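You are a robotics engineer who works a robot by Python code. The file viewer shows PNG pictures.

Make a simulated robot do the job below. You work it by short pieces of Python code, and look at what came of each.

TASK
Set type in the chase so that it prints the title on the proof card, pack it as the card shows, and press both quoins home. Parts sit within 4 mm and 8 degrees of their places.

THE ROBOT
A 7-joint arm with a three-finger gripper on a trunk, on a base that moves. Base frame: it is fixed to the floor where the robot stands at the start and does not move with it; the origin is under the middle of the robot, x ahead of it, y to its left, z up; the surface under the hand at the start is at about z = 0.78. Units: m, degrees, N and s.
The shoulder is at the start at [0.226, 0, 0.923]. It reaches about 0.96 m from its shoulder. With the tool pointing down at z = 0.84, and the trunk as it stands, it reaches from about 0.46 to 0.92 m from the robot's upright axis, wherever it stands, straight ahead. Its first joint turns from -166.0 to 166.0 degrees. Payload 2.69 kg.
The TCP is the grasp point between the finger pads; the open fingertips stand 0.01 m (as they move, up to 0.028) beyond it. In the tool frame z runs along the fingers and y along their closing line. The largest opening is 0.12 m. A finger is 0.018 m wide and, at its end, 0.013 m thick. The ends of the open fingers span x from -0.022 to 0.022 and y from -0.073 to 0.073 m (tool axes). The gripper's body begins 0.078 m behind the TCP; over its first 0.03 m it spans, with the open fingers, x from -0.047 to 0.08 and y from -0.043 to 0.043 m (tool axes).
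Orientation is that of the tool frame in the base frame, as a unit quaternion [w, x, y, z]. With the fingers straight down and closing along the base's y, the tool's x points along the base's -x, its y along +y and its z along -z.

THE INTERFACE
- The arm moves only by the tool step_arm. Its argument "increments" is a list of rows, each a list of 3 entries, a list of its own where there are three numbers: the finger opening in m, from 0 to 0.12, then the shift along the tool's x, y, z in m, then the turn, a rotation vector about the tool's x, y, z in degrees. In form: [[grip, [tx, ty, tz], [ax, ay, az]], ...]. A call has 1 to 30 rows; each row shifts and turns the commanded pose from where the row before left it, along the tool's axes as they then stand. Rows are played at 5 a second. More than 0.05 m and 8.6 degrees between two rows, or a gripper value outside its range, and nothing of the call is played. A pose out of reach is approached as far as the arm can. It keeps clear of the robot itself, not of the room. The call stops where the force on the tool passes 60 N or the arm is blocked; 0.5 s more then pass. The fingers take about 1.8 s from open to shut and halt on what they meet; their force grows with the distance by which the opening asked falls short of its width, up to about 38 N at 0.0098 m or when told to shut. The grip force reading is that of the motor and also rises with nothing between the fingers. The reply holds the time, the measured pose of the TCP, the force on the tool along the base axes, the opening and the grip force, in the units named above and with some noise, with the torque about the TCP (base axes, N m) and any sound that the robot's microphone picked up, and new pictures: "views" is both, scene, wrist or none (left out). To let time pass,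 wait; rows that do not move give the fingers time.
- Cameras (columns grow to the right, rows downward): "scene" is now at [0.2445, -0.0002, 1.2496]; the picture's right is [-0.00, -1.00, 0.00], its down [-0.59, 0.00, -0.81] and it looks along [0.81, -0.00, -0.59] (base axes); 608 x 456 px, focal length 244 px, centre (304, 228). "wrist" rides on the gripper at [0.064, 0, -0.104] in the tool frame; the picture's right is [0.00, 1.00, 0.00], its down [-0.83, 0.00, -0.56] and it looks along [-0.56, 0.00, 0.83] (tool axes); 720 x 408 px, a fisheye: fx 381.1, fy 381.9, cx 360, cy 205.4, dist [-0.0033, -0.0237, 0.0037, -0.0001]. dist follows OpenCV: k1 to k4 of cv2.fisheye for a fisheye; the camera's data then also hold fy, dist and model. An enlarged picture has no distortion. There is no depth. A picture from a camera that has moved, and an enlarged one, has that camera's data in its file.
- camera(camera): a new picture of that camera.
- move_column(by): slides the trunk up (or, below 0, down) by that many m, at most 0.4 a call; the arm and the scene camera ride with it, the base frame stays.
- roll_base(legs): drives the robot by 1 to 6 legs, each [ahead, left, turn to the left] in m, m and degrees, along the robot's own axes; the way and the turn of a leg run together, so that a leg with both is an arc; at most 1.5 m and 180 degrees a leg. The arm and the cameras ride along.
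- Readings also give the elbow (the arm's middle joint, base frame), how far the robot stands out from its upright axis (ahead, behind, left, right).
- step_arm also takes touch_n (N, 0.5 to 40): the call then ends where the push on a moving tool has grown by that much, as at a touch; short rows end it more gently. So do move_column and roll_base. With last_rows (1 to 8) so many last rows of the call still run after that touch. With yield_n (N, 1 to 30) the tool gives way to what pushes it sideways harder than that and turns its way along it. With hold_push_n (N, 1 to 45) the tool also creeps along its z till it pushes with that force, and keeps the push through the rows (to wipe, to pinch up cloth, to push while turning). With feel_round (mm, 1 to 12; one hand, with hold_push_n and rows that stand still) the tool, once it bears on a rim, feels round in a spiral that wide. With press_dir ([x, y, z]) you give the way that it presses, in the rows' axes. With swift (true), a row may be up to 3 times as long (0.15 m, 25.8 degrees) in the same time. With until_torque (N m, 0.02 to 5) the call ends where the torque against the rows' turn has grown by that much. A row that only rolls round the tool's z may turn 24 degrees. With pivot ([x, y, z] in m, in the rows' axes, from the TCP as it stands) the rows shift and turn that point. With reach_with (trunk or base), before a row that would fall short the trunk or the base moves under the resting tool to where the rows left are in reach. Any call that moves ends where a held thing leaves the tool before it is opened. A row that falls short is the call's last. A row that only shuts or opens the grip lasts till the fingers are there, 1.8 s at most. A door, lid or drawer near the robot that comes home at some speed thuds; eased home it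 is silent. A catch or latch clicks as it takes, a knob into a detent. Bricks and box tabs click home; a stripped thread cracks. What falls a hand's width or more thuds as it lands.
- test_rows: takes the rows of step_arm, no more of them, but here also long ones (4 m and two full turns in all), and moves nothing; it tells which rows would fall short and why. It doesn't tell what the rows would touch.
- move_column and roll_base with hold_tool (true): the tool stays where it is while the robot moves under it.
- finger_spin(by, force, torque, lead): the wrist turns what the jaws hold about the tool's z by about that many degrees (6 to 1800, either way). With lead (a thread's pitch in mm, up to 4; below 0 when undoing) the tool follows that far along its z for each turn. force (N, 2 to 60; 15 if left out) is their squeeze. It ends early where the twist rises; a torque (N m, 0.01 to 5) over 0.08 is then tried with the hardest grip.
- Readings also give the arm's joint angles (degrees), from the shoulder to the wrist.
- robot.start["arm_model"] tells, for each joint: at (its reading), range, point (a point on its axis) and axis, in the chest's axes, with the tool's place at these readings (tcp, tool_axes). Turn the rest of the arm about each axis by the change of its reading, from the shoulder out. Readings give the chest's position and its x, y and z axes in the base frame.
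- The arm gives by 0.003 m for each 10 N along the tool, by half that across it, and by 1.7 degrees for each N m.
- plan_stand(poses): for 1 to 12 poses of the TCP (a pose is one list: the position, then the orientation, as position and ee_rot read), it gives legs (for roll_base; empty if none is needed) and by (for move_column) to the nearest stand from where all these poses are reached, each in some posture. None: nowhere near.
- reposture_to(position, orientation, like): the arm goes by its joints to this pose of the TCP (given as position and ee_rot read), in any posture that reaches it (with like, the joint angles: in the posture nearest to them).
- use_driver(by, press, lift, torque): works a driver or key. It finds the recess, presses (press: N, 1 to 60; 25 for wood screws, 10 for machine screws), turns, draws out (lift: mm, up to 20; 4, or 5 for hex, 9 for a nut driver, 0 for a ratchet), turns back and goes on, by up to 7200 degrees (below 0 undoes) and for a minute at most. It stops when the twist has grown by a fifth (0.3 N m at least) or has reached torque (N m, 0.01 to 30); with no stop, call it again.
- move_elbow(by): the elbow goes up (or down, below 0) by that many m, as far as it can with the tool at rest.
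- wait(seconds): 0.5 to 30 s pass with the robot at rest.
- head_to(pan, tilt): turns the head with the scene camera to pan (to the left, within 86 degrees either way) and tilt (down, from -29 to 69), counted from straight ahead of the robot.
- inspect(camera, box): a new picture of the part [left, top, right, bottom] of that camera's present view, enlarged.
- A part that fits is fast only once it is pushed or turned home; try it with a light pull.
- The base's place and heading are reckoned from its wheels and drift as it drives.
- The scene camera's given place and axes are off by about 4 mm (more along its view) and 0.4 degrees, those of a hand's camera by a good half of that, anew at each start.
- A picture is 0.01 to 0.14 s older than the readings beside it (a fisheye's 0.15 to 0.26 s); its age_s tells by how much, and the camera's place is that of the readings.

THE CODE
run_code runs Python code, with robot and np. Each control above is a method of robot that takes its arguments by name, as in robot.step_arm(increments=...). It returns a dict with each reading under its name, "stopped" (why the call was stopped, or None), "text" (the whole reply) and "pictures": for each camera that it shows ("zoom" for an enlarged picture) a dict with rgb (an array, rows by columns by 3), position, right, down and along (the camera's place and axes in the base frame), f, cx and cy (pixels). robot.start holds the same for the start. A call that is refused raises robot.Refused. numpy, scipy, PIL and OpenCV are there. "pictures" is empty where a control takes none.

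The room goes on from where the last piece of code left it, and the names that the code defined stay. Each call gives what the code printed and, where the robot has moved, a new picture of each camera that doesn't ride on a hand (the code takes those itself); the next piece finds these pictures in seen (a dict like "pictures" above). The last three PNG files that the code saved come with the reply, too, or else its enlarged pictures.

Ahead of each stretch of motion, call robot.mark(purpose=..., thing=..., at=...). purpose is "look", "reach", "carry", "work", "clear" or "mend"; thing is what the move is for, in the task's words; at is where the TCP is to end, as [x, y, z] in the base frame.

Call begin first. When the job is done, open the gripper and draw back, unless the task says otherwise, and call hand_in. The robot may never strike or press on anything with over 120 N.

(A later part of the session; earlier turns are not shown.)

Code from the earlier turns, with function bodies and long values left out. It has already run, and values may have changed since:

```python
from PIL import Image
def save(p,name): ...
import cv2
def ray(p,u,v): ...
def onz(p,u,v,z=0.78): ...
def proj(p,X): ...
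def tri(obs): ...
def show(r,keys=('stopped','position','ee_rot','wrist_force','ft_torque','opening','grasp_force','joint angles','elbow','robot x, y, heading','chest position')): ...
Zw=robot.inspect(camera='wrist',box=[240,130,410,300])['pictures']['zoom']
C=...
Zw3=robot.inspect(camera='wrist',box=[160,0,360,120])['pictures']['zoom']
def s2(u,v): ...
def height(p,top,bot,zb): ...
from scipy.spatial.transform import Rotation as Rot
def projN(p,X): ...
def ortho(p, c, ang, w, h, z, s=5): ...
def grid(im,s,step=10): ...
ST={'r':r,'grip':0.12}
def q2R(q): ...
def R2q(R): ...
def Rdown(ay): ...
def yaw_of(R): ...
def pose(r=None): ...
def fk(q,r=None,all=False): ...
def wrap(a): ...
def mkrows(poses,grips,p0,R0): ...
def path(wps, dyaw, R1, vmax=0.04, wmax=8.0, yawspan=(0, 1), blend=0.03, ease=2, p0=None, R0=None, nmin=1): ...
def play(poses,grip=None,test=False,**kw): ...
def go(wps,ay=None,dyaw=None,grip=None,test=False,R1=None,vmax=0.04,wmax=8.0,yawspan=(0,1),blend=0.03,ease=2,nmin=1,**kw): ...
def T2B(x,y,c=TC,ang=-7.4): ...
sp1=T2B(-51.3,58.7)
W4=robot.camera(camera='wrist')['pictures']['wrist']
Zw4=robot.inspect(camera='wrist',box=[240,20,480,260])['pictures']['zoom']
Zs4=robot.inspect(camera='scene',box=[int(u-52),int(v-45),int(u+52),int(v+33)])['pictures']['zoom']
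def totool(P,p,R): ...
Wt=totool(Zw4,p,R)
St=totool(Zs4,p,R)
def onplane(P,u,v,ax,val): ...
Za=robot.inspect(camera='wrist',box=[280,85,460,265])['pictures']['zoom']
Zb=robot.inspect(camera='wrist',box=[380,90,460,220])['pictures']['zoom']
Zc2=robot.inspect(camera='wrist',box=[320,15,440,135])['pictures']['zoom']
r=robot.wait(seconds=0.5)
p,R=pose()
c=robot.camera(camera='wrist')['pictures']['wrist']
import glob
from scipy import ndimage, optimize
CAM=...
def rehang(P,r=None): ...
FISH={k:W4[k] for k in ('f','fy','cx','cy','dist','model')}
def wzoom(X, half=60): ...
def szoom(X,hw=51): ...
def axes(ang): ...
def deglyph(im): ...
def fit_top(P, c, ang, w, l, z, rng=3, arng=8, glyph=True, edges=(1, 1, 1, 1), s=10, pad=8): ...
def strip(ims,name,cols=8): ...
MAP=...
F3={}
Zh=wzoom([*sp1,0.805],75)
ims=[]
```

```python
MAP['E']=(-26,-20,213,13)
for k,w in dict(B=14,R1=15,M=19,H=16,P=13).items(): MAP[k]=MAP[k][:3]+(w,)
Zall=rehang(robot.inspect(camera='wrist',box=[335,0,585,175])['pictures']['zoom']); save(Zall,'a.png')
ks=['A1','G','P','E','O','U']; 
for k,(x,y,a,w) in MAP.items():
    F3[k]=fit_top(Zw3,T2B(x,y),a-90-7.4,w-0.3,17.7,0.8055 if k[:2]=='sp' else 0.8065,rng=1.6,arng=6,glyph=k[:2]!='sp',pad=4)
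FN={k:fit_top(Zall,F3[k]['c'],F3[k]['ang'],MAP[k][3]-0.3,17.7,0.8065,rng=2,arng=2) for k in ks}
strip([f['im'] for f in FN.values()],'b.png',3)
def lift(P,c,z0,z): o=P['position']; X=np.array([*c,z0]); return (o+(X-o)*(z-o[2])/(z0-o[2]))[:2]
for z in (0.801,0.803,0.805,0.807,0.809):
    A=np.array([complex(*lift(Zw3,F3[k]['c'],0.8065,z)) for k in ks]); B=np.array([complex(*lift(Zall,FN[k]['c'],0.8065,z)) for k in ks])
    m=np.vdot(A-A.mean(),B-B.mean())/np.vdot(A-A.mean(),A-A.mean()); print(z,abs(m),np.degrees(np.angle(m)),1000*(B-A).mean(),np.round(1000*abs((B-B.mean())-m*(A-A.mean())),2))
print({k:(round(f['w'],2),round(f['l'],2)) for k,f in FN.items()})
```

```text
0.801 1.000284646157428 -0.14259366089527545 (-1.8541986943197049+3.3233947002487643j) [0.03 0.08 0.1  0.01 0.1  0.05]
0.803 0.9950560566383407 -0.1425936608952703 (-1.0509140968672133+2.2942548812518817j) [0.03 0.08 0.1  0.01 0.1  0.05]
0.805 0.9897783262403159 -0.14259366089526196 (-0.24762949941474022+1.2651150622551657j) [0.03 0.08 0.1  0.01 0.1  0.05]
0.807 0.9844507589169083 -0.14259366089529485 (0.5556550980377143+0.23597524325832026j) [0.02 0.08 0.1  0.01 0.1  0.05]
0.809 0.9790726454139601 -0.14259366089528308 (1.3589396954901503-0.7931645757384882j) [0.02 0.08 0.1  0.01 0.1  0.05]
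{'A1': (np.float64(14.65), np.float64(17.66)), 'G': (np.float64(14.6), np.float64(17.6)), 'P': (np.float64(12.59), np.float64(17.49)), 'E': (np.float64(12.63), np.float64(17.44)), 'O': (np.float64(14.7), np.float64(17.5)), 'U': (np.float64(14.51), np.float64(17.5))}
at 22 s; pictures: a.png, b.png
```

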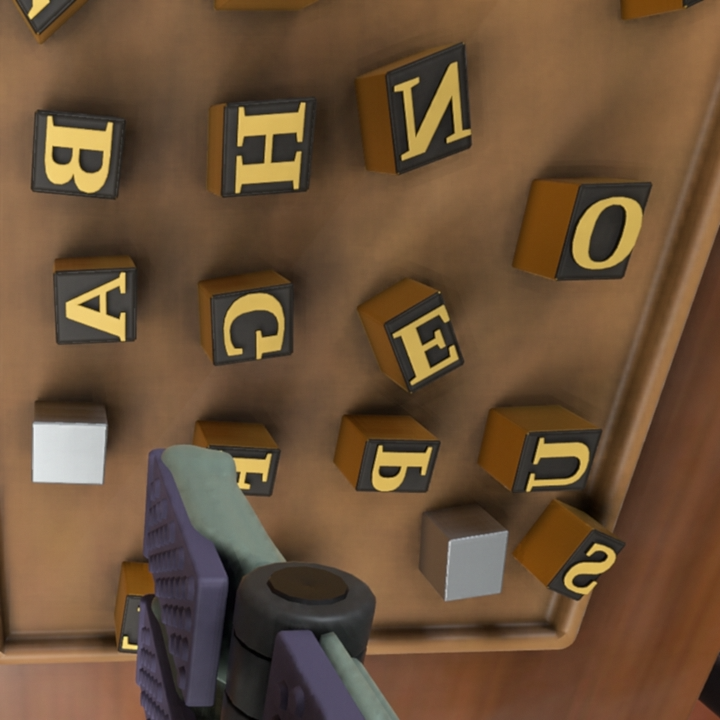

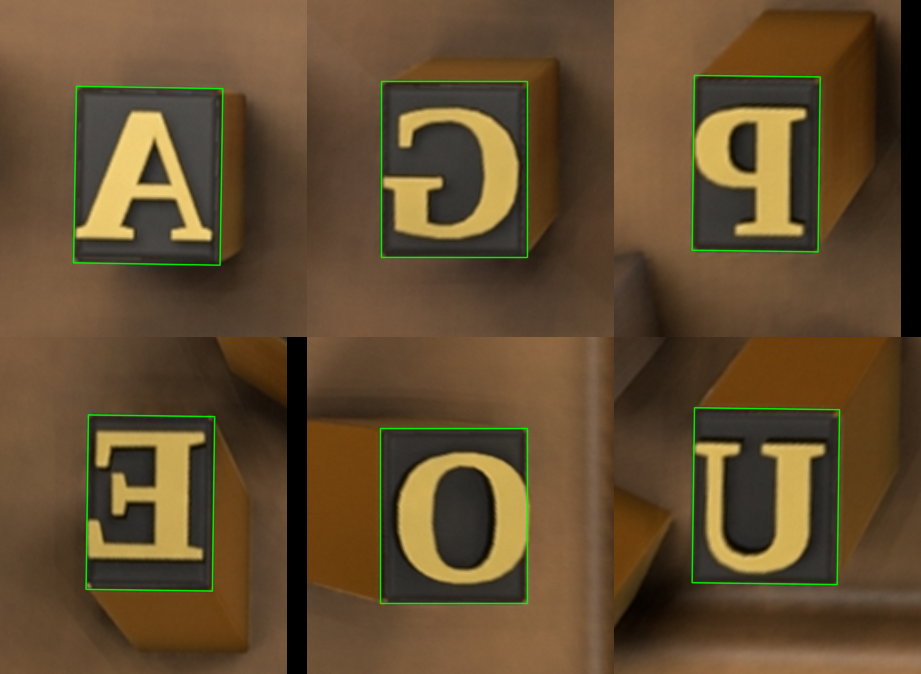

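```python
def depth(p,top,bot,zt):
    B=onz(p,*top,zt); zs=np.arange(zt-0.04,zt,0.0001)
    e=np.linalg.norm(projN(p,np.column_stack([zs*0+B[0],zs*0+B[1],zs]))-bot,axis=1); i=np.argmin(e); return round(1000*(zt-zs[i]),1),round(e[i],1)
ZSH=0.802
for nm,t,b in (('O',(582,183),(534,179)),('O',(557,279),(514,268)),('P',(371,440),(342,415)),('P',(440,441),(406,415)),('U',(528,431),(490,406)),('sp3',(448,541),(423,513)),('sp3',(445,600),(419,568)),('sp1',(33,422),(35,402)),('N',(387,67),(358,77))): print(nm,depth(Zall,t,b,ZSH))
from matplotlib.path import Path as MP
```

```text
O (np.float64(21.1), np.float64(1.0))
O (np.float64(20.6), np.float64(1.9))
P (np.float64(23.1), np.float64(2.9))
P (np.float64(23.2), np.float64(1.5))
U (np.float64(21.5), np.float64(0.4))
sp3 (np.float64(18.5), np.float64(1.0))
sp3 (np.float64(19.7), np.float64(0.1))
sp1 (np.float64(17.6), np.float64(0.1))
N (np.float64(19.7), np.float64(4.4))
Traceback (most recent call last):
  File "code23", line 7, in <module>
    from matplotlib.path import Path as MP
ModuleNotFoundError: No module named 'matplotlib'
at 22 s; pictures: none, as the robot has not moved
```

```python
MAP['N']=(17,-11,200,15); F3['N']=fit_top(Zw3,T2B(17,-11),200-97.4,14.7,17.7,0.8065,rng=1.6,arng=6,pad=4)
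TR={k:dict(c=lift(Zw3,f['c'],0.8065,0.802)+np.array([-0.0015,0.0028]),ang=f['ang'],w=MAP[k][3]) for k,f in F3.items()}
def rect(c,ang,x0,x1,y0,y1):
    rt,up=axes(ang); return np.array([np.array(c)*1000+x*rt+y*up for x,y in ((x0,y0),(x1,y0),(x1,y1),(x0,y1))])
def pdist(A,B):
    sep=-1e9
    for P,Q in ((A,B),(B,A)):
        for i in range(4):
            e=P[(i+1)%4]-P[i]; n=np.array([e[1],-e[0]])/np.linalg.norm(e); sep=max(sep,((Q-P[i])@n).min())
    return sep
def room(k,others,flip=0,op=22,off=0,dy=0):
    t=TR[k]; a=t['ang']+flip; h=op/2
    fs=dict(thumb=rect(t['c'],a,-9+off,9+off,h+dy,h+13+dy),A=rect(t['c'],a,4+off,22+off,-h-13+dy,-h+dy),B=rect(t['c'],a,-22+off,-4+off,-h-13+dy,-h+dy))
    out=[]
    for fn,fp in fs.items():
        for o in others:
            if o!=k:
                d=pdist(fp,rect(TR[o]['c'],TR[o]['ang'],-TR[o]['w']/2,TR[o]['w']/2,-9,9))
                if d<2.5: out.append((fn,o,round(d,1)))
    return out
for k in TR:
    if k in 'BFGHMPU': continue
    print(k,round(TR[k]['ang']),room(k,TR),'| flipped',room(k,TR,180))
```

```text
sp1 -9 [] | flipped []
A1 -4 [('A', 'H', np.float64(2.4)), ('B', 'G', np.float64(1.4))] | flipped [('thumb', 'G', np.float64(1.0)), ('B', 'B', np.float64(0.5))]
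R1 -62 [('B', 'B', np.float64(-6.4))] | flipped [('thumb', 'B', np.float64(-1.1))]
sp2 -95 [('A', 'S1', np.float64(1.2))] | flipped []
S1 -82 [('A', 'A2', np.float64(-10.6))] | flipped [('thumb', 'A2', np.float64(2.2)), ('A', 'sp2', np.float64(-5.9))]
A2 81 [('thumb', 'M', np.float64(-1.6)), ('A', 'S1', np.float64(-2.4))] | flipped [('A', 'M', np.float64(-1.6)), ('B', 'M', np.float64(-1.3))]
T 77 [] | flipped []
A3 55 [] | flipped [('B', 'T', np.float64(-3.0))]
E 115 [('thumb', 'P', np.float64(-3.5)), ('A', 'G', np.float64(-0.8))] | flipped [('B', 'P', np.float64(-10.6))]
N 101 [('A', 'M', np.float64(-0.2)), ('A', 'H', np.float64(1.2))] | flipped []
C 37 [] | flipped []
sp3 -87 [('thumb', 'U', np.float64(-2.9)), ('A', 'S2', np.float64(-0.1))] | flipped [('A', 'P', np.float64(-0.3)), ('B', 'U', np.float64(-6.1))]
O -96 [('B', 'E', np.float64(1.2))] | flipped []
R2 -74 [] | flipped [('B', 'D', np.float64(-2.2))]
D -97 [('B', 'R2', np.float64(2.3))] | flipped []
S2 -119 [('B', 'sp3', np.float64(-7.5))] | flipped [('A', 'U', np.float64(-7.8))]
at 22 s; pictures: none, as the robot has not moved
```

```python
f=fit_top(Zh,TR['sp1']['c'],-9.4,14.4,17.2,0.800,rng=2,glyph=False); print(f['c'],f['ang'],f['w'],f['l'])
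tgt=np.array([*f['c'],0.822]); ay=f['ang']+180
r=go(tgt,ay=ay,vmax=0.025); show(r); print(1000*(pose()[0]-tgt),wrap(yaw_of(pose()[1])-ay))
Zg=rehang(robot.inspect(camera='wrist',box=[290,85,430,225])['pictures']['zoom']); save(Zg,'a.png')
Zs5=szoom(tgt-[0,0,0.02]); save(Zs5,'b.png')
```

```text
[ 0.6388 -0.8555] -9.399739392677096 14.700011058671272 17.20011842557758
stopped: None | position: [0.6377, -0.8568, 0.8223] | ee_rot: [0.002, -0.649, 0.761, 0.001] | wrist_force: [-0.6, -1.2, -0.4] | ft_torque: [0.02, -0.02, 0.0] | opening: 0.0265 | grasp_force: 0.1 | joint angles: [-37.0, 104.4, 94.4, 119.4, 79.6, 79.6, 11.0] | elbow: [0.5892, -0.5043, 1.1187] | robot x, y, heading: [0.0477, -0.6199, -7.4] | chest position: [0.1708, -0.6356, 1.0317]
[-1.1257 -1.3229  0.3   ] 0.3163693005112691
at 24 s; pictures: scene, a.png, b.png
```

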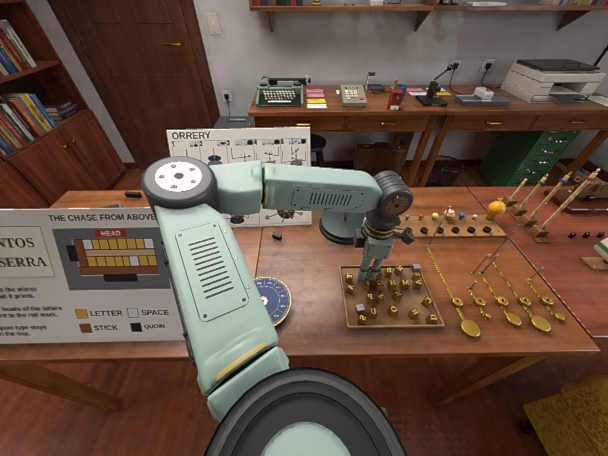

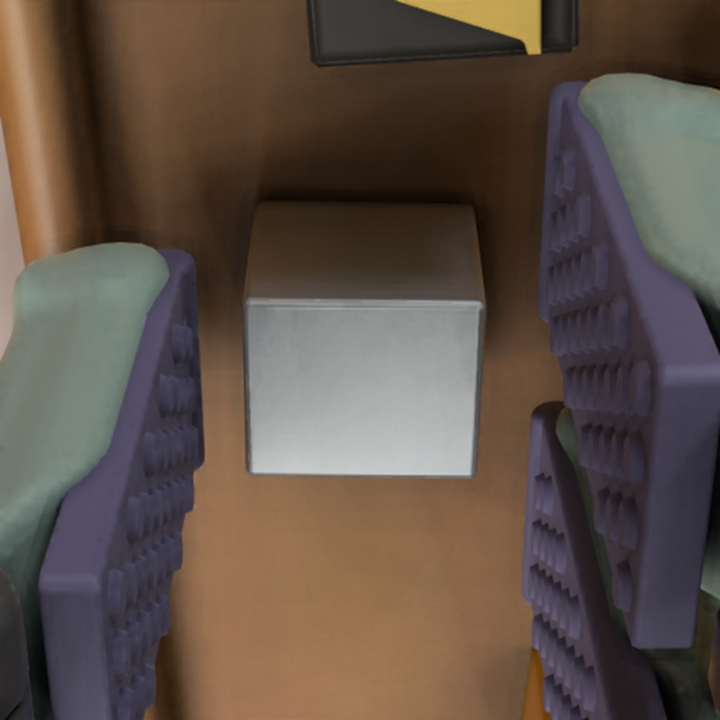

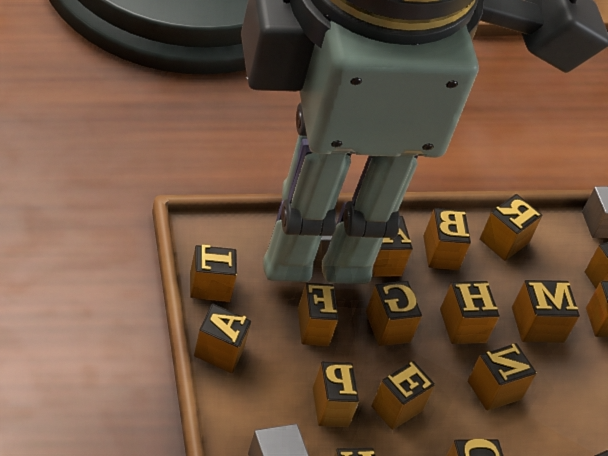

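```python
p,R=pose(); Gt=totool(Zg,p,R)
cs=[(244,299),(487,301),(477,478),(247,475)]
for z in (0.020,0.022,0.024,0.026):
    X=np.array([onplane(Gt,*uv,2,z) for uv in cs])*1000; print(z,X[:,:2].round(2).tolist(),X.mean(0))
for zt in (0.022,0.024):
  T0=onplane(Gt,244,299,2,zt); print('bottom',onplane(Gt,257,201,0,T0[0])*1000, onplane(Gt,476,204,0,T0[0])*1000)
for nm,uv,x in (('thumb near',(192,252),0.009),('thumb far',(203,462),-0.009),('A near',(552,86),0.022),('A far',(541,318),0.004),('B near',(533,405),-0.004),('B far',(525,595),-0.022)):
    print(nm,1000*onplane(Gt,*uv,0,x))
print(Zg['stated']['position']-Zg['position'])
```

```text
0.02 [[8.45, -8.76], [8.36, 8.65], [-6.17, 8.48], [-5.98, -8.99]] [ 1.1655 -0.1539 20.    ]
0.022 [[7.56, -8.9], [7.46, 8.8], [-7.31, 8.63], [-7.11, -9.12]] [ 0.1521 -0.1483 22.    ]
0.024 [[6.66, -9.03], [6.57, 8.94], [-8.44, 8.77], [-8.24, -9.26]] [-0.8614 -0.1427 24.    ]
0.026 [[5.76, -9.16], [5.67, 9.09], [-9.57, 8.92], [-9.36, -9.4]] [-1.8748 -0.1371 26.    ]
bottom [ 7.5568 -8.8485 41.2215] [ 7.5568  8.9364 40.7294]
bottom [ 6.6609 -8.981  43.5266] [ 6.6609  9.0862 43.0267]
thumb near [  9.     -13.0057  27.2067]
thumb far [ -9.     -12.9858  27.4442]
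A near [22.     12.9897 26.0203]
A far [ 4.     13.2947 26.6455]
B near [-4.     13.2158 27.8385]
B far [-22.      13.5416  28.0303]
[-0.001   0.0002 -0.    ]
at 24 s; pictures: none, as the robot has not moved
```

```python
def grip(g,n=1):
    r=robot.step_arm(increments=[[g,[0,0,0],[0,0,0]]]*n); ST['r']=r; ST['grip']=g; return r
r=grip(0.015,2); show(r)
Zg=rehang(robot.inspect(camera='wrist',box=[290,85,430,225])['pictures']['zoom']); save(Zg,'a.png')
```

```text
stopped: None | position: [0.6377, -0.8567, 0.8222] | ee_rot: [0.002, -0.649, 0.761, 0.001] | wrist_force: [-0.6, -0.3, 0.1] | ft_torque: [0.01, -0.02, 0.0] | opening: 0.0178 | grasp_force: 8.4 | joint angles: [-37.0, 104.4, 94.4, 119.4, 79.6, 79.5, 11.1] | elbow: [0.5935, -0.5011, 1.1184] | robot x, y, heading: [0.0477, -0.6199, -7.4] | chest position: [0.1709, -0.6356, 1.0317]
at 25 s; pictures: scene, a.png
```

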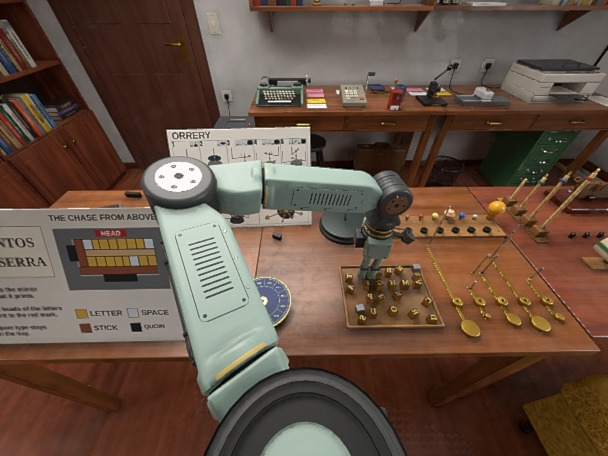

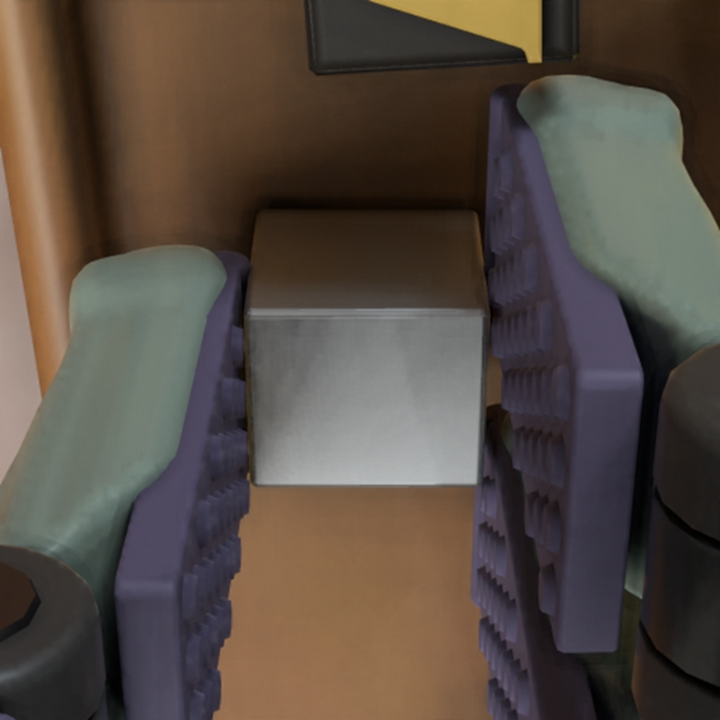

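```python
p,R=pose(); Gt=totool(Zg,p,R)
cs=[(246,310),(489,311),(480,486),(250,484)]
for z in (0.021,0.022,0.023):
    X=np.array([onplane(Gt,*uv,2,z) for uv in cs])*1000; print(z,X[:,:2].round(2).tolist(),X.mean(0))
def go(wps,ay=None,dyaw=None,grip=None,test=False,R1=None,vmax=0.04,wmax=8.0,yawspan=(0,1),blend=0.03,ease=2,nmin=1,settle=0,**kw):
    p0,R0=pose()
    if np.ndim(wps)==1: wps=[wps]
    if R1 is None:
        if ay is None: ay=yaw_of(R0)+(dyaw or 0)
        R1=Rdown(ay)
    if dyaw is None: dyaw=wrap(yaw_of(R1)-yaw_of(R0))
    ps=path(wps,dyaw,R1,vmax,wmax,yawspan,blend,ease,nmin=nmin); ps=ps+[ps[-1]]*settle
    if callable(grip): grip=[grip(x[0]) for x in ps]
    return play(ps,grip,test,**kw)
def base(r=None):
    x,y,h=(r or ST['r'])['robot x, y, heading']; return np.array([x,y]),h
def rel(u,v,z):
    c,h=base(); rt,up=axes(h); return np.array([*(c+u*up-v*rt),z])
robot.mark(purpose='carry',thing='space to the right end of the first line',at=[0.99,-0.055,0.825])
r=go([p+[0,0,0.06],rel(0.66,-0.14,1.115)],ay=194.5,yawspan=(0.15,1),settle=1); show(r)
Zg=rehang(robot.inspect(camera='wrist',box=[290,85,430,225])['pictures']['zoom']); save(Zg,'a.png')
```

```text
0.021 [[7.14, -8.71], [7.13, 8.9], [-7.44, 8.81], [-7.33, -8.85]] [-0.1252  0.0385 21.    ]
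0.022 [[6.69, -8.78], [6.68, 8.97], [-8.01, 8.89], [-7.9, -8.92]] [-0.6382  0.0428 22.    ]
0.023 [[6.23, -8.84], [6.22, 9.05], [-8.59, 8.96], [-8.47, -8.98]] [-1.1512  0.0471 23.    ]
stopped: None | position: [0.6842, -0.8446, 1.1148] | ee_rot: [0.002, 0.789, -0.615, -0.001] | wrist_force: [0.0, 1.0, -0.6] | ft_torque: [-0.02, 0.0, 0.03] | opening: 0.0178 | grasp_force: 8.7 | joint angles: [-35.1, 119.2, 68.4, 90.0, 58.9, 108.6, 2.8] | elbow: [0.5592, -0.5329, 1.2176] | robot x, y, heading: [0.0477, -0.6199, -7.4] | chest position: [0.1709, -0.6356, 1.0317]
at 27 s; pictures: scene, a.png
```

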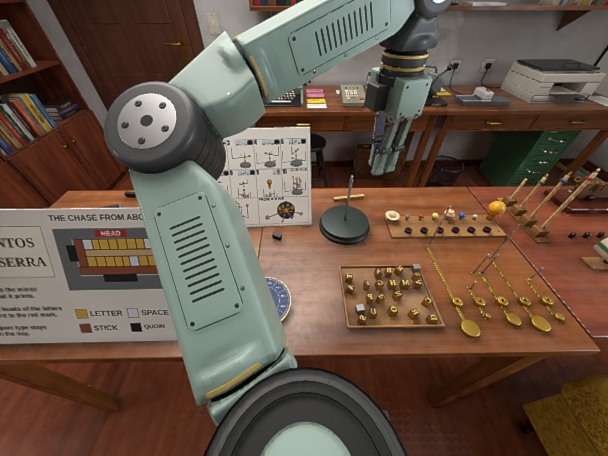

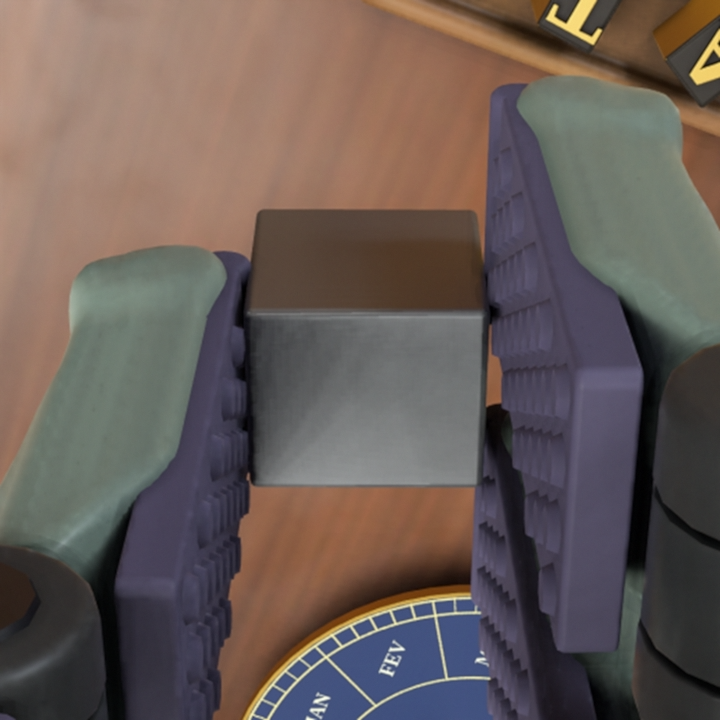

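```python
def roll_to(x,y,h):
    c,h0=base(); d=np.array([x,y])-c; dh=wrap(h-h0); rt,up=axes(h0+dh/2)
    r=robot.roll_base(legs=[[float(d@up),float(-d@rt),float(dh) if abs(dh)>0.8 else 0.0]]); ST['r']=r; return r
STAND_T=(0.0477,-0.62,-7.4); STAND_C=(0.159,0.2375,-7.4)
r=roll_to(*STAND_C); show(r)
Zs6=szoom([0.953,-0.005,0.795]); save(Zs6,'a.png')
```

```text
stopped: None | position: [0.7921, -0.0199, 1.1166] | ee_rot: [0.003, 0.779, -0.627, 0.0] | wrist_force: [-0.8, 1.0, -0.5] | ft_torque: [0.02, 0.04, -0.03] | opening: 0.0178 | grasp_force: 8.6 | joint angles: [-35.1, 119.2, 68.4, 90.0, 58.9, 108.6, 2.8] | elbow: [0.6766, 0.2977, 1.2176] | robot x, y, heading: [0.1623, 0.2248, -8.8] | chest position: [0.286, 0.2055, 1.0324]
at 34 s; pictures: scene, a.png
```

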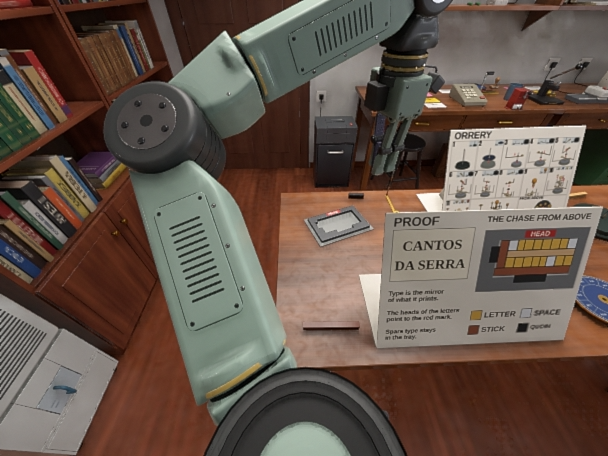

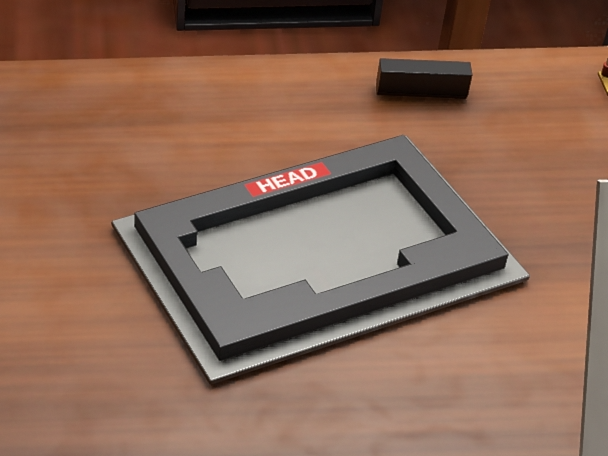

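```python
ZCH=0.795
def C2B(ch,x,y,z=None):
    rt,up=axes(ch['ang']); xy=ch['o']+(np.multiply.outer(x,rt)+np.multiply.outer(y,up))/1000
    return xy if z is None else np.concatenate([xy,np.broadcast_to(z,xy.shape[:-1])[...,None]],-1)
def B2C(ch,p): rt,up=axes(ch['ang']); d=(np.asarray(p)[:2]-ch['o'])*1000; return np.array([d@rt,d@up])
OUTER=[((-156,17),(16,17)),((16,17),(16,-91.5)),((16,-91.5),(-156,-91.5)),((-156,-91.5),(-156,17))]
def fit_poly(P,segs,ch,z,rng=4,arng=2,sig=1.2,step=0.7):
    im=np.asarray(P['rgb']).astype(np.uint8); lab=cv2.cvtColor(im,cv2.COLOR_RGB2LAB).astype(float); lab[...,1:]*=2
    gx=ndimage.gaussian_filter(lab,(sig,sig,0),order=(0,1,0)); gy=ndimage.gaussian_filter(lab,(sig,sig,0),order=(1,0,0))
    pts=[];ts=[]
    for a,b in segs:
        a=np.array(a,float);b=np.array(b,float); n=max(3,int(np.linalg.norm(b-a)/2))
        for t in (np.arange(n)+.5)/n: pts.append(a+t*(b-a)); ts.append((b-a)/np.linalg.norm(b-a))
    pts=np.array(pts); ts=np.array(ts); m=pts.mean(0)
    def mk(x):
        c=C2B(ch,m[0]+x[0],m[1]+x[1]); rt,up=axes(ch['ang']+x[2]); return dict(o=c-(m[0]*rt+m[1]*up)/1000,ang=ch['ang']+x[2])
    u0=projN(P,C2B(ch,*pts.T,z)); u1=projN(P,C2B(ch,*(pts+ts).T,z)); t=u1-u0; t/=np.linalg.norm(t,axis=1)[:,None]
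    def sc(x):
        uv=projN(P,C2B(mk(x),*pts.T,z)); g=0
        for k in range(3): g=g+(ndimage.map_coordinates(gx[...,k],uv.T[::-1],order=1)*t[:,1]-ndimage.map_coordinates(gy[...,k],uv.T[::-1],order=1)*t[:,0])**2
        return (g**0.25).mean()
    best=max((sc((dx,dy,a)),dx,dy,a) for a in np.arange(-arng,arng+.01,0.75) for dx in np.arange(-rng,rng+.01,step) for dy in np.arange(-rng,rng+.01,step))
    x0=np.array(best[1:]); res=optimize.minimize(lambda x:-sc(x),x0,method='Nelder-Mead',options=dict(initial_simplex=np.vstack([x0,x0+np.diag([.3,.3,.3])]),xatol=0.005,fatol=1e-5))
    out=mk(res.x); out['d']=res.x; out['score']=-res.fun; return out
def draw(P,segs,ch,z,im=None,col=(0,255,0)):
    im=np.asarray(P['rgb']).astype(np.uint8).copy() if im is None else im
    for a,b in segs:
        uv=projN(P,C2B(ch,np.array([a[0],b[0]],float),np.array([a[1],b[1]],float),z)); cv2.line(im,tuple(np.int32(uv[0]*16).tolist()),tuple(np.int32(uv[1]*16).tolist()),col,1,cv2.LINE_AA,4)
    return im
def chase_scene(guess):
    P=szoom(C2B(guess,-70.,-37.,ZCH),60); im=np.asarray(P['rgb']).astype(float)
    m=(im[...,0]>170)&(im[...,0]>2.0*im[...,1])&(im[...,2]>0.72*im[...,1]); m=ndimage.binary_closing(m,iterations=4)
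    lb,n=ndimage.label(m); k=1+np.argmax(ndimage.sum(m,lb,range(1,n+1))); vs,us=np.nonzero(lb==k)
    X=np.array([onz(P,u,v,ZCH)[:2] for u,v in zip(us[::5],vs[::5])]); c=X.mean(0)
    rt,up=axes(guess['ang']); g=dict(o=c-(-69*rt+8.3*up)/1000,ang=guess['ang'])
    ch=fit_poly(P,OUTER,g,ZCH,rng=4,arng=3,step=0.8); return ch,P
CH0=dict(o=np.array([1.0017,-0.0594]),ang=14.6)
chs,P=chase_scene(CH0); print(chs); Image.fromarray(draw(P,OUTER,chs,ZCH)).save('a.png')
```

```text
{'o': array([ 1.0108, -0.0951]), 'ang': np.float64(14.240064283848787), 'd': array([ 4.0254, -0.9446, -0.3599]), 'score': np.float64(2.998112637488641)}
at 34 s; pictures: a.png
```

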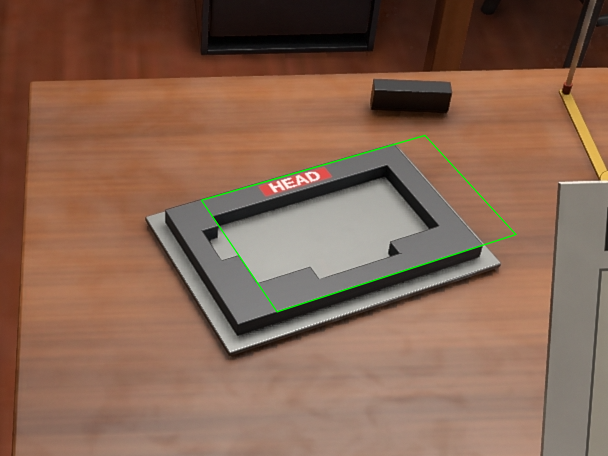

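```python
def chase_scene(guess):
    P=szoom(C2B(guess,-70.,-37.,ZCH),60); im=np.asarray(P['rgb']).astype(float)
    m=(im[...,0]>170)&(im[...,0]>2.0*im[...,1])&(im[...,2]>0.72*im[...,1]); d=ndimage.binary_dilation(m,iterations=14)
    lb,n=ndimage.label(d); k=1+np.argmax(ndimage.sum(m,lb,range(1,n+1))); vs,us=np.nonzero((lb==k)&m)
    X=np.array([B2C(guess,onz(P,u,v,ZCH)) for u,v in zip(us,vs)]); lo,hi=np.percentile(X,1,axis=0),np.percentile(X,99,axis=0); c=(lo+hi)/2
    g=dict(o=C2B(guess,c[0]+66,c[1]-8.5),ang=guess['ang'])
    ch=fit_poly(P,OUTER,g,ZCH,rng=4,arng=3,step=0.8); ch['label']=hi-lo; return ch,P
chs,P=chase_scene(CH0); print(chs); Image.fromarray(draw(P,OUTER,chs,ZCH)).save('a.png')
```

```text
{'o': array([ 1.0045, -0.0705]), 'ang': np.float64(14.162783609423425), 'd': array([-1.5872, -0.6775, -0.4372]), 'score': np.float64(4.285441235323966), 'label': array([48.9904, 10.0751])}
at 34 s; pictures: a.png
```

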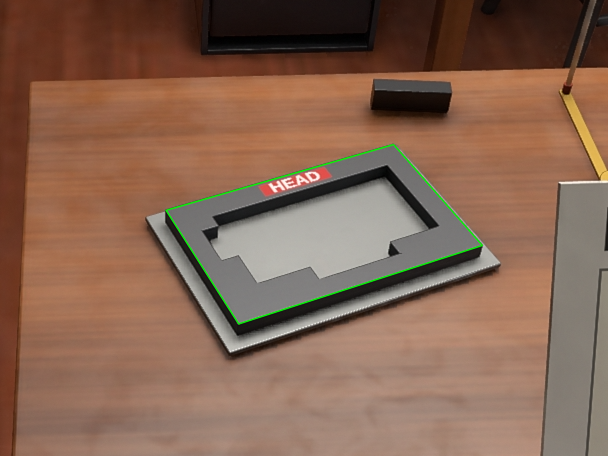

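```python
h=C2B(chs,np.array(-12.),np.array(-11.),0.868); print(h)
r=go([h+[-0.04,0.01,0.13],h],ay=chs['ang']+180,blend=0.08,settle=2); show(r); print(1000*(pose()[0]-h))
W6=rehang(robot.camera(camera='wrist')['pictures']['wrist']); save(W6,'a.png')
Z6=rehang(robot.inspect(camera='wrist',box=[270,30,550,310])['pictures']['zoom']); save(Z6,'b.png')
Zs7=szoom(h-[0,0,0.05]); save(Zs7,'c.png')
```

```text
[ 0.9909 -0.0615  0.868 ]
stopped: None | position: [0.9908, -0.06, 0.8674] | ee_rot: [0.0, 0.79, -0.613, -0.001] | wrist_force: [0.1, -0.2, -1.3] | ft_torque: [0.0, -0.02, -0.01] | opening: 0.0178 | grasp_force: 8.5 | joint angles: [-16.4, 98.4, 92.2, 59.3, 81.6, 92.4, 23.8] | elbow: [0.7417, 0.1987, 1.0828] | robot x, y, heading: [0.1623, 0.2246, -8.8] | chest position: [0.286, 0.2059, 1.0324]
[-0.0808  1.5099 -0.6   ]
at 37 s; pictures: scene, a.png, b.png, c.png
```

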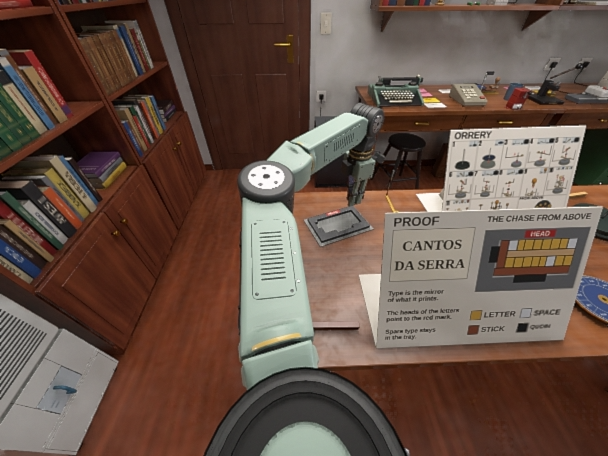

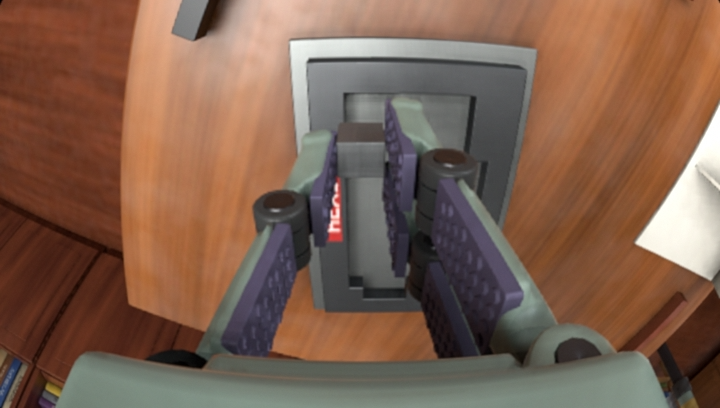

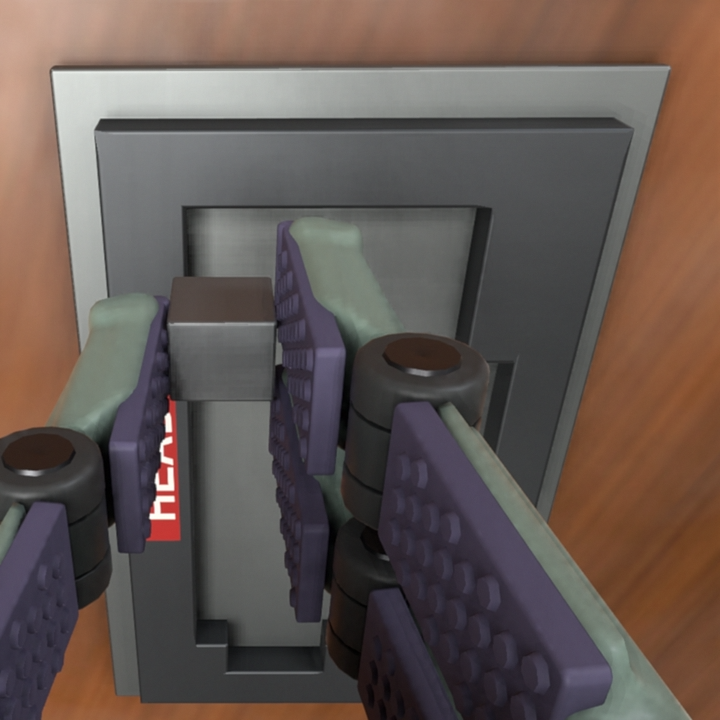

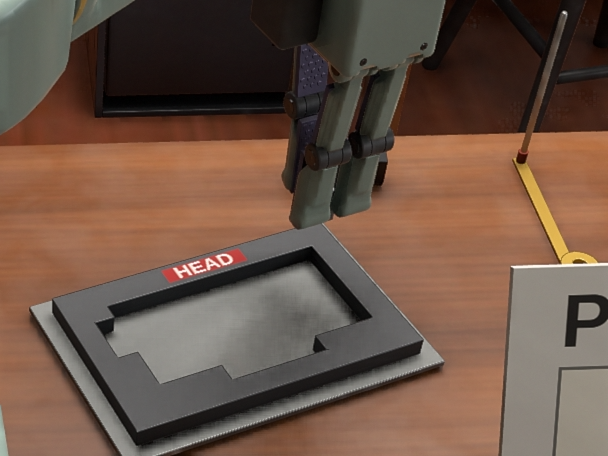

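```python
pts6=dict(oHR=(95,131),oFR=(633,128),iHR=(182,206),iFR=(493,207),iHL=(196,646),oHL=(140,702),q2d=(227,645),q2c=(227,673),q1d=(490,361),q1c=(516,361))
for z in (0.790,0.792,0.794,0.796):
    P={k:onz(Z6,*v,z) for k,v in pts6.items()}; ex=P['iHR']-P['iHL']; ang=np.degrees(np.arctan2(ex[1],ex[0]))+90
    ch=dict(o=P['iHR'][:2],ang=ang); print(z,ch,{k:B2C(ch,v).round(1).tolist() for k,v in P.items()})
    Pf={k:onz(Zw,*v[1],z) for k,v in C.items()}
    print('   far',[round(1000*np.linalg.norm(Pf[a]-Pf[b]),1) for a,b in (('oHR','oFR'),('iHR','iFR'),('iHR','iHL'),('oHR','oHL'))])
print(depth(Z6,(493,207),(476,210),0.793),depth(Z6,(633,128),(615,118),0.793),depth(Z6,(227,673),(228,648),0.793),depth(Z6,(196,646),(197,621),0.793))
```

```text
0.79 {'o': array([ 1.0011, -0.0663]), 'ang': np.float64(14.978555332138683)} {'oHR': [15.6, 17.4], 'oFR': [15.4, -93.4], 'iHR': [0.0, 0.0], 'iFR': [-0.7, -67.4], 'iHL': [-134.9, -0.0], 'oHL': [-160.5, 18.7], 'q2d': [-134.6, -9.5], 'q2c': [-147.0, -9.5], 'q1d': [-38.0, -73.2], 'q1c': [-38.0, -79.5]}
   far [np.float64(109.9), np.float64(66.1), np.float64(131.9), np.float64(174.3)]
0.792 {'o': array([ 1.0011, -0.0669]), 'ang': np.float64(14.978555332138725)} {'oHR': [15.4, 17.3], 'oFR': [15.2, -92.3], 'iHR': [0.0, 0.0], 'iFR': [-0.7, -66.6], 'iHL': [-133.5, 0.0], 'oHL': [-158.7, 18.5], 'q2d': [-133.1, -9.4], 'q2c': [-145.4, -9.4], 'q1d': [-37.6, -72.4], 'q1c': [-37.6, -78.6]}
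   far [np.float64(109.4), np.float64(65.8), np.float64(131.3), np.float64(173.5)]
0.794 {'o': array([ 1.0012, -0.0675]), 'ang': np.float64(14.978555332138711)} {'oHR': [15.3, 17.1], 'oFR': [15.0, -91.3], 'iHR': [0.0, 0.0], 'iFR': [-0.7, -65.9], 'iHL': [-132.0, 0.0], 'oHL': [-156.9, 18.3], 'q2d': [-131.6, -9.3], 'q2c': [-143.8, -9.3], 'q1d': [-37.2, -71.6], 'q1c': [-37.2, -77.7]}
   far [np.float64(108.9), np.float64(65.5), np.float64(130.7), np.float64(172.7)]
0.796 {'o': array([ 1.0013, -0.0681]), 'ang': np.float64(14.97855533213874)} {'oHR': [15.1, 16.9], 'oFR': [14.9, -90.3], 'iHR': [0.0, 0.0], 'iFR': [-0.7, -65.2], 'iHL': [-130.5, -0.0], 'oHL': [-155.2, 18.1], 'q2d': [-130.1, -9.2], 'q2c': [-142.2, -9.2], 'q1d': [-36.7, -70.8], 'q1c': [-36.8, -76.9]}
   far [np.float64(108.4), np.float64(65.2), np.float64(130.1), np.float64(171.9)]
(np.float64(4.8), np.float64(14.6)) (np.float64(9.3), np.float64(0.1)) (np.float64(10.4), np.float64(1.3)) (np.float64(10.5), np.float64(0.3))
at 37 s; pictures: none, as the robot has not moved
```

```python
ZCH=0.7955; ZBED=0.7855
def edge(P,ch,z,axis,val,span,rng=2.0,pol=0,s=20):
    # an edge x=val (axis 0) or y=val (axis 1), over span; gives its place and strength
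    t=np.linspace(span[0],span[1],max(8,int(abs(span[1]-span[0])*4))); o=np.arange(-rng-.5,rng+.5,1/s)+val
    O,T=np.meshgrid(o,t); X=C2B(ch,O,T,z) if axis==0 else C2B(ch,T,O,z)
    uv=projN(P,X).astype(np.float32); im=cv2.remap(np.asarray(P['rgb']).astype(np.uint8),uv[...,0],uv[...,1],cv2.INTER_CUBIC)
    lab=cv2.cvtColor(im,cv2.COLOR_RGB2LAB).astype(float); lab[...,1:]*=2; pr=np.median(lab,0)
    d=ndimage.gaussian_filter1d(pr,s*0.1,axis=0,order=1)*s; g=np.linalg.norm(d,axis=1) if pol==0 else pol*d[:,0]
    g[:s//2]=0; g[-s//2:]=0; i=np.argmax(g); return round(o[i],2),round(g[i])
ch=dict(o=onz(Z6,182,206,ZCH)[:2],ang=14.9)
for nm,ax,v,sp,pol in (('iR',0,0,(-18,-4),-1),('iR',0,0,(-58,-44),-1),('iH',1,0,(-14,-2),1),('iH',1,0,(-125,-100),1),('oH',1,17,(-10,10),0),('oR',0,15,(-10,10),0),('oR',0,15,(-85,-65),0),('iF',1,-65,(-25,-3),-1),('oF',1,-90.5,(-20,10),0),('oL',0,-156,(-25,10),0)):
    print(nm,sp,edge(Z6,ch,ZCH,ax,v,sp,pol=pol),edge(Z6,ch,ZCH,ax,v,sp))
def tcp_for(ch,x,y,z,ho,ay):
    R=Rdown(ay); return C2B(ch,np.array(float(x)),np.array(float(y)),z)-R@np.array([ho[0],ho[1],0])/1000
HO=(-0.9,0.05); ay=ch['ang']+180
t=tcp_for(ch,-7.5-2.2,-9-2.2,ZBED+0.0425+0.003,HO,ay)
r=go(t,ay=ay,vmax=0.015,settle=2); show(r); print(1000*(pose()[0]-t),yaw_of(pose()[1]))
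Z7=rehang(robot.inspect(camera='wrist',box=[290,60,450,220])['pictures']['zoom']); save(Z7,'b.png')
```

```text
iR (-18, -4) (np.float64(-0.45), 189) (np.float64(-0.45), 189)
iR (-58, -44) (np.float64(-0.6), 117) (np.float64(-0.6), 118)
iH (-14, -2) (np.float64(0.15), 132) (np.float64(0.15), 132)
iH (-125, -100) (np.float64(0.5), 45) (np.float64(0.5), 45)
oH (-10, 10) (np.float64(17.25), 305) (np.float64(17.25), 305)
oR (-10, 10) (np.float64(15.0), 192) (np.float64(15.0), 192)
oR (-85, -65) (np.float64(15.1), 92) (np.float64(15.1), 92)
iF (-25, -3) (np.float64(-65.3), 94) (np.float64(-65.3), 94)
oF (-20, 10) (np.float64(-90.7), 133) (np.float64(-90.7), 133)
oL (-25, 10) (np.float64(-156.15), 78) (np.float64(-156.15), 78)
stopped: None | position: [0.9909, -0.0635, 0.8349] | ee_rot: [-0.002, 0.792, -0.61, 0.003] | wrist_force: [-0.5, 0.9, 7.1] | ft_torque: [-0.08, 0.03, 0.0] | opening: 0.0178 | grasp_force: 8.9 | joint angles: [-16.7, 95.9, 93.7, 60.9, 83.2, 89.3, 22.3] | elbow: [0.7451, 0.2044, 1.0663] | robot x, y, heading: [0.1623, 0.2247, -8.8] | chest position: [0.2855, 0.2062, 1.0325]
[ 2.6714 -1.1829  3.9   ] -165.20662117146583
at 38 s; pictures: scene, b.png
```

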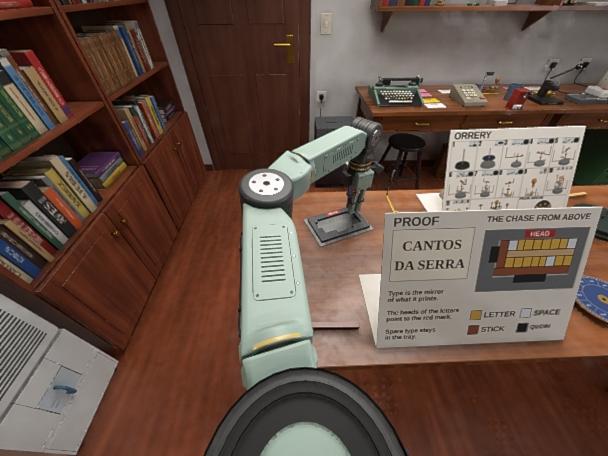

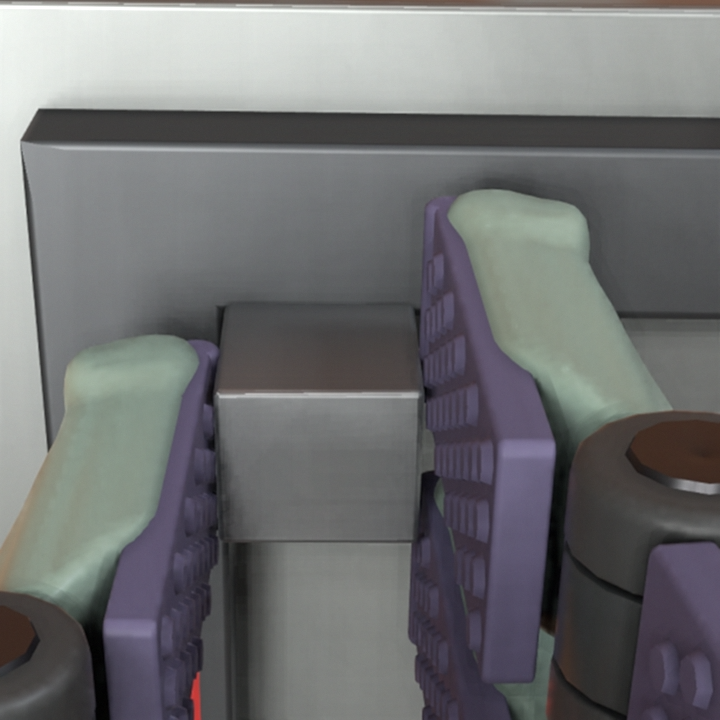

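```python
p,R=pose(); Gt=totool(Z7,p,R)
for z in (0.038,0.040,0.042,0.044):
    print(z,{k:(1000*onplane(Gt,*uv,2,z))[:2].round(2).tolist() for k,uv in dict(oHR=(21,145),iHR=(218,305),iR=(700,315),oR=(700,152),iH=(224,700),spb1=(229,303),spb2=(416,306)).items()})
for z in (0.0215,0.0225): print(z,[(1000*onplane(Gt,*uv,2,z))[:2].round(2).tolist() for uv in ((215,392),(425,394),(417,543),(219,541))])
print('stated-rehung',1000*(Z7['stated']['position']-Z7['position']),1000*(Z6['stated']['position']-Z6['position']))
print(fk(r['joint angles'])[0]-p)
```

```text
0.038 {'oHR': [22.78, -26.24], 'iHR': [8.07, -9.36], 'iR': [7.25, 35.62], 'oR': [22.38, 33.54], 'iH': [-37.01, -10.06], 'spb1': [8.27, -8.33], 'spb2': [8.04, 9.07]}
0.04 {'oHR': [22.2, -26.6], 'iHR': [7.29, -9.48], 'iR': [6.46, 36.13], 'oR': [21.79, 34.02], 'iH': [-38.44, -10.19], 'spb1': [7.49, -8.44], 'spb2': [7.25, 9.21]}
0.042 {'oHR': [21.62, -26.96], 'iHR': [6.5, -9.61], 'iR': [5.66, 36.64], 'oR': [21.2, 34.5], 'iH': [-39.86, -10.33], 'spb1': [6.7, -8.55], 'spb2': [6.47, 9.34]}
0.044 {'oHR': [21.04, -27.32], 'iHR': [5.71, -9.73], 'iR': [4.86, 37.14], 'oR': [20.62, 34.97], 'iH': [-41.28, -10.46], 'spb1': [5.92, -8.66], 'spb2': [5.68, 9.48]}
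0.0215 [[6.81, -8.81], [6.69, 9.03], [-7.86, 8.92], [-7.72, -8.91]]
0.0225 [[6.36, -8.88], [6.24, 9.1], [-8.44, 8.99], [-8.3, -8.97]]
stated-rehung [-0.9753  0.2998 -0.2488] [-1.6439  0.498   0.002 ]
[-0.0004  0.0008 -0.0006]
at 38 s; pictures: none, as the robot has not moved
```

```python
def walls(P,ch,lst):
    for nm,ax,v,sp,pol in lst: print('  ',nm,sp,*edge(P,ch,ZCH,ax,v,sp,pol=pol))
L1=(('iR',0,0,(-44,-38),-1),('iH',1,0,(-44,-25),0),('oH',1,17,(-10,10),0),('oR',0,15,(-5,12),0),('oR',0,15,(-42,-25),0))
walls(Z7,ch,L1)
robot.mark(purpose='mend',thing='space, caught on the rim of the chase',at=[0.988,-0.062,0.828])
rt,up=axes(ch['ang']); t=pose()[0]+np.array([*(-2*rt-1.5*up),5])/1000
r=go([pose()[0]+[0,0,0.004],t],vmax=0.004,ease=0,blend=0.001,settle=3); show(r); print(1000*(pose()[0]-t),yaw_of(pose()[1]))
Z8=rehang(robot.inspect(camera='wrist',box=[290,60,450,220])['pictures']['zoom']); save(Z8,'b.png'); walls(Z8,ch,L1)
print('space at',B2C(ch,pose()[0]+pose()[1]@np.array([HO[0],HO[1],30])/1000))
```

```text
iR (-44, -38) -0.5 123
   iH (-44, -25) 1.3 86
   oH (-10, 10) 18.15 457
   oR (-5, 12) 15.4 223
   oR (-42, -25) 15.4 128
stopped: None | position: [0.9876, -0.0625, 0.8365] | ee_rot: [0.001, 0.793, -0.61, 0.002] | wrist_force: [0.2, 0.5, -0.2] | ft_torque: [0.02, -0.03, 0.02] | opening: 0.0178 | grasp_force: 9.4 | joint angles: [-17.1, 96.2, 93.5, 61.5, 82.8, 89.8, 21.9] | elbow: [0.7421, 0.2074, 1.069] | robot x, y, heading: [0.1623, 0.2246, -8.8] | chest position: [0.286, 0.206, 1.0323]
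[-1.3362 -0.5471 -3.4   ] -165.13707681021668
   iR (-44, -38) -0.55 131
   iH (-44, -25) 0.2 33
   oH (-10, 10) 18.35 549
   oR (-5, 12) 15.2 208
   oR (-42, -25) 15.25 121
space at [ -9.5533 -11.8284]
at 39 s; pictures: scene, b.png
```

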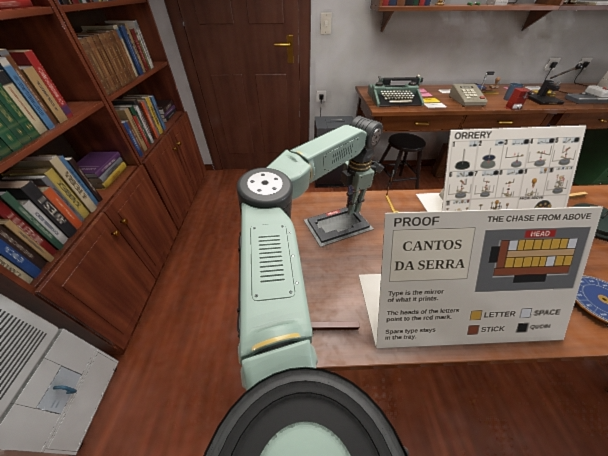

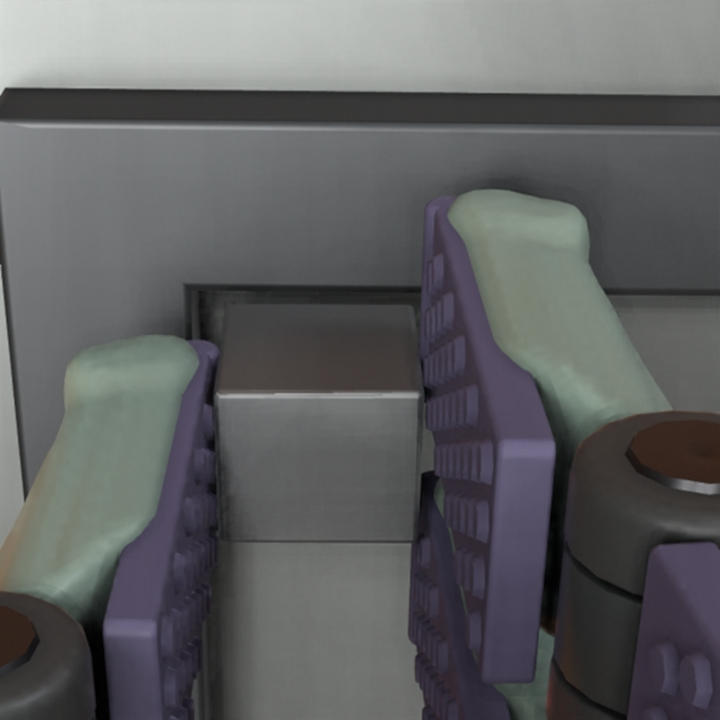

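```python
Zs8=szoom(h-[0,0,0.05]); 
a=cv2.cvtColor(np.asarray(Zs7['rgb']).astype(np.uint8),cv2.COLOR_RGB2GRAY).astype(np.float32); b=cv2.cvtColor(np.asarray(Zs8['rgb']).astype(np.uint8),cv2.COLOR_RGB2GRAY).astype(np.float32)
print(Zs7['cx'],Zs8['cx'],Zs7['cy'],Zs8['cy'])
for nm,(x0,y0,x1,y1) in dict(chaseL=(20,280,180,450),label=(150,235,260,295),chaseR=(400,320,460,385),card=(490,240,600,380),bin=(80,70,200,170)).items():
    Wm=np.eye(2,3,dtype=np.float32); cc,Wm=cv2.findTransformECC(a[y0:y1,x0:x1],b[y0:y1,x0:x1],Wm,cv2.MOTION_TRANSLATION); print(nm,round(cc,3),Wm[:,2])
save(Zs8,'a.png')
for P in (Z6,Z7,Z8):
    print(P['tcp'][0],P['tcp'][1][:,2], 'stated cam in tool',1000*P['tcp'][1].T@(P['stated']['position']-P['tcp'][0]), 'rot diff',np.degrees(Rot.from_matrix(np.column_stack([P['stated'][k] for k in ('right','down','along')])@np.column_stack([P[k] for k in ('right','down','along')]).T).as_rotvec()))
```

```text
31.6 31.6 355.3 355.3
chaseL 0.998 [0.0871 0.018 ]
label 0.999 [0.0855 0.003 ]
chaseR 0.998 [ 0.0716 -0.0542]
card 0.997 [0.1902 0.0404]
bin 0.988 [3.0182 0.2253]
[ 0.9908 -0.06    0.8674] [-0.0016  0.0012 -1.    ] stated cam in tool [  63.1094    0.9687 -103.9987] rot diff [-0.3037  0.0034  0.1047]
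[ 0.9909 -0.0635  0.8349] [ 0.0072 -0.0005 -1.    ] stated cam in tool [  63.4605    0.3681 -103.7584] rot diff [-0.2885  0.0762  0.1548]
[ 0.9876 -0.0625  0.8365] [ 0.002 -0.004 -1.   ] stated cam in tool [  64.8815    0.0397 -104.5164] rot diff [-0.0152  0.0444  0.0641]
at 39 s; pictures: a.png
```

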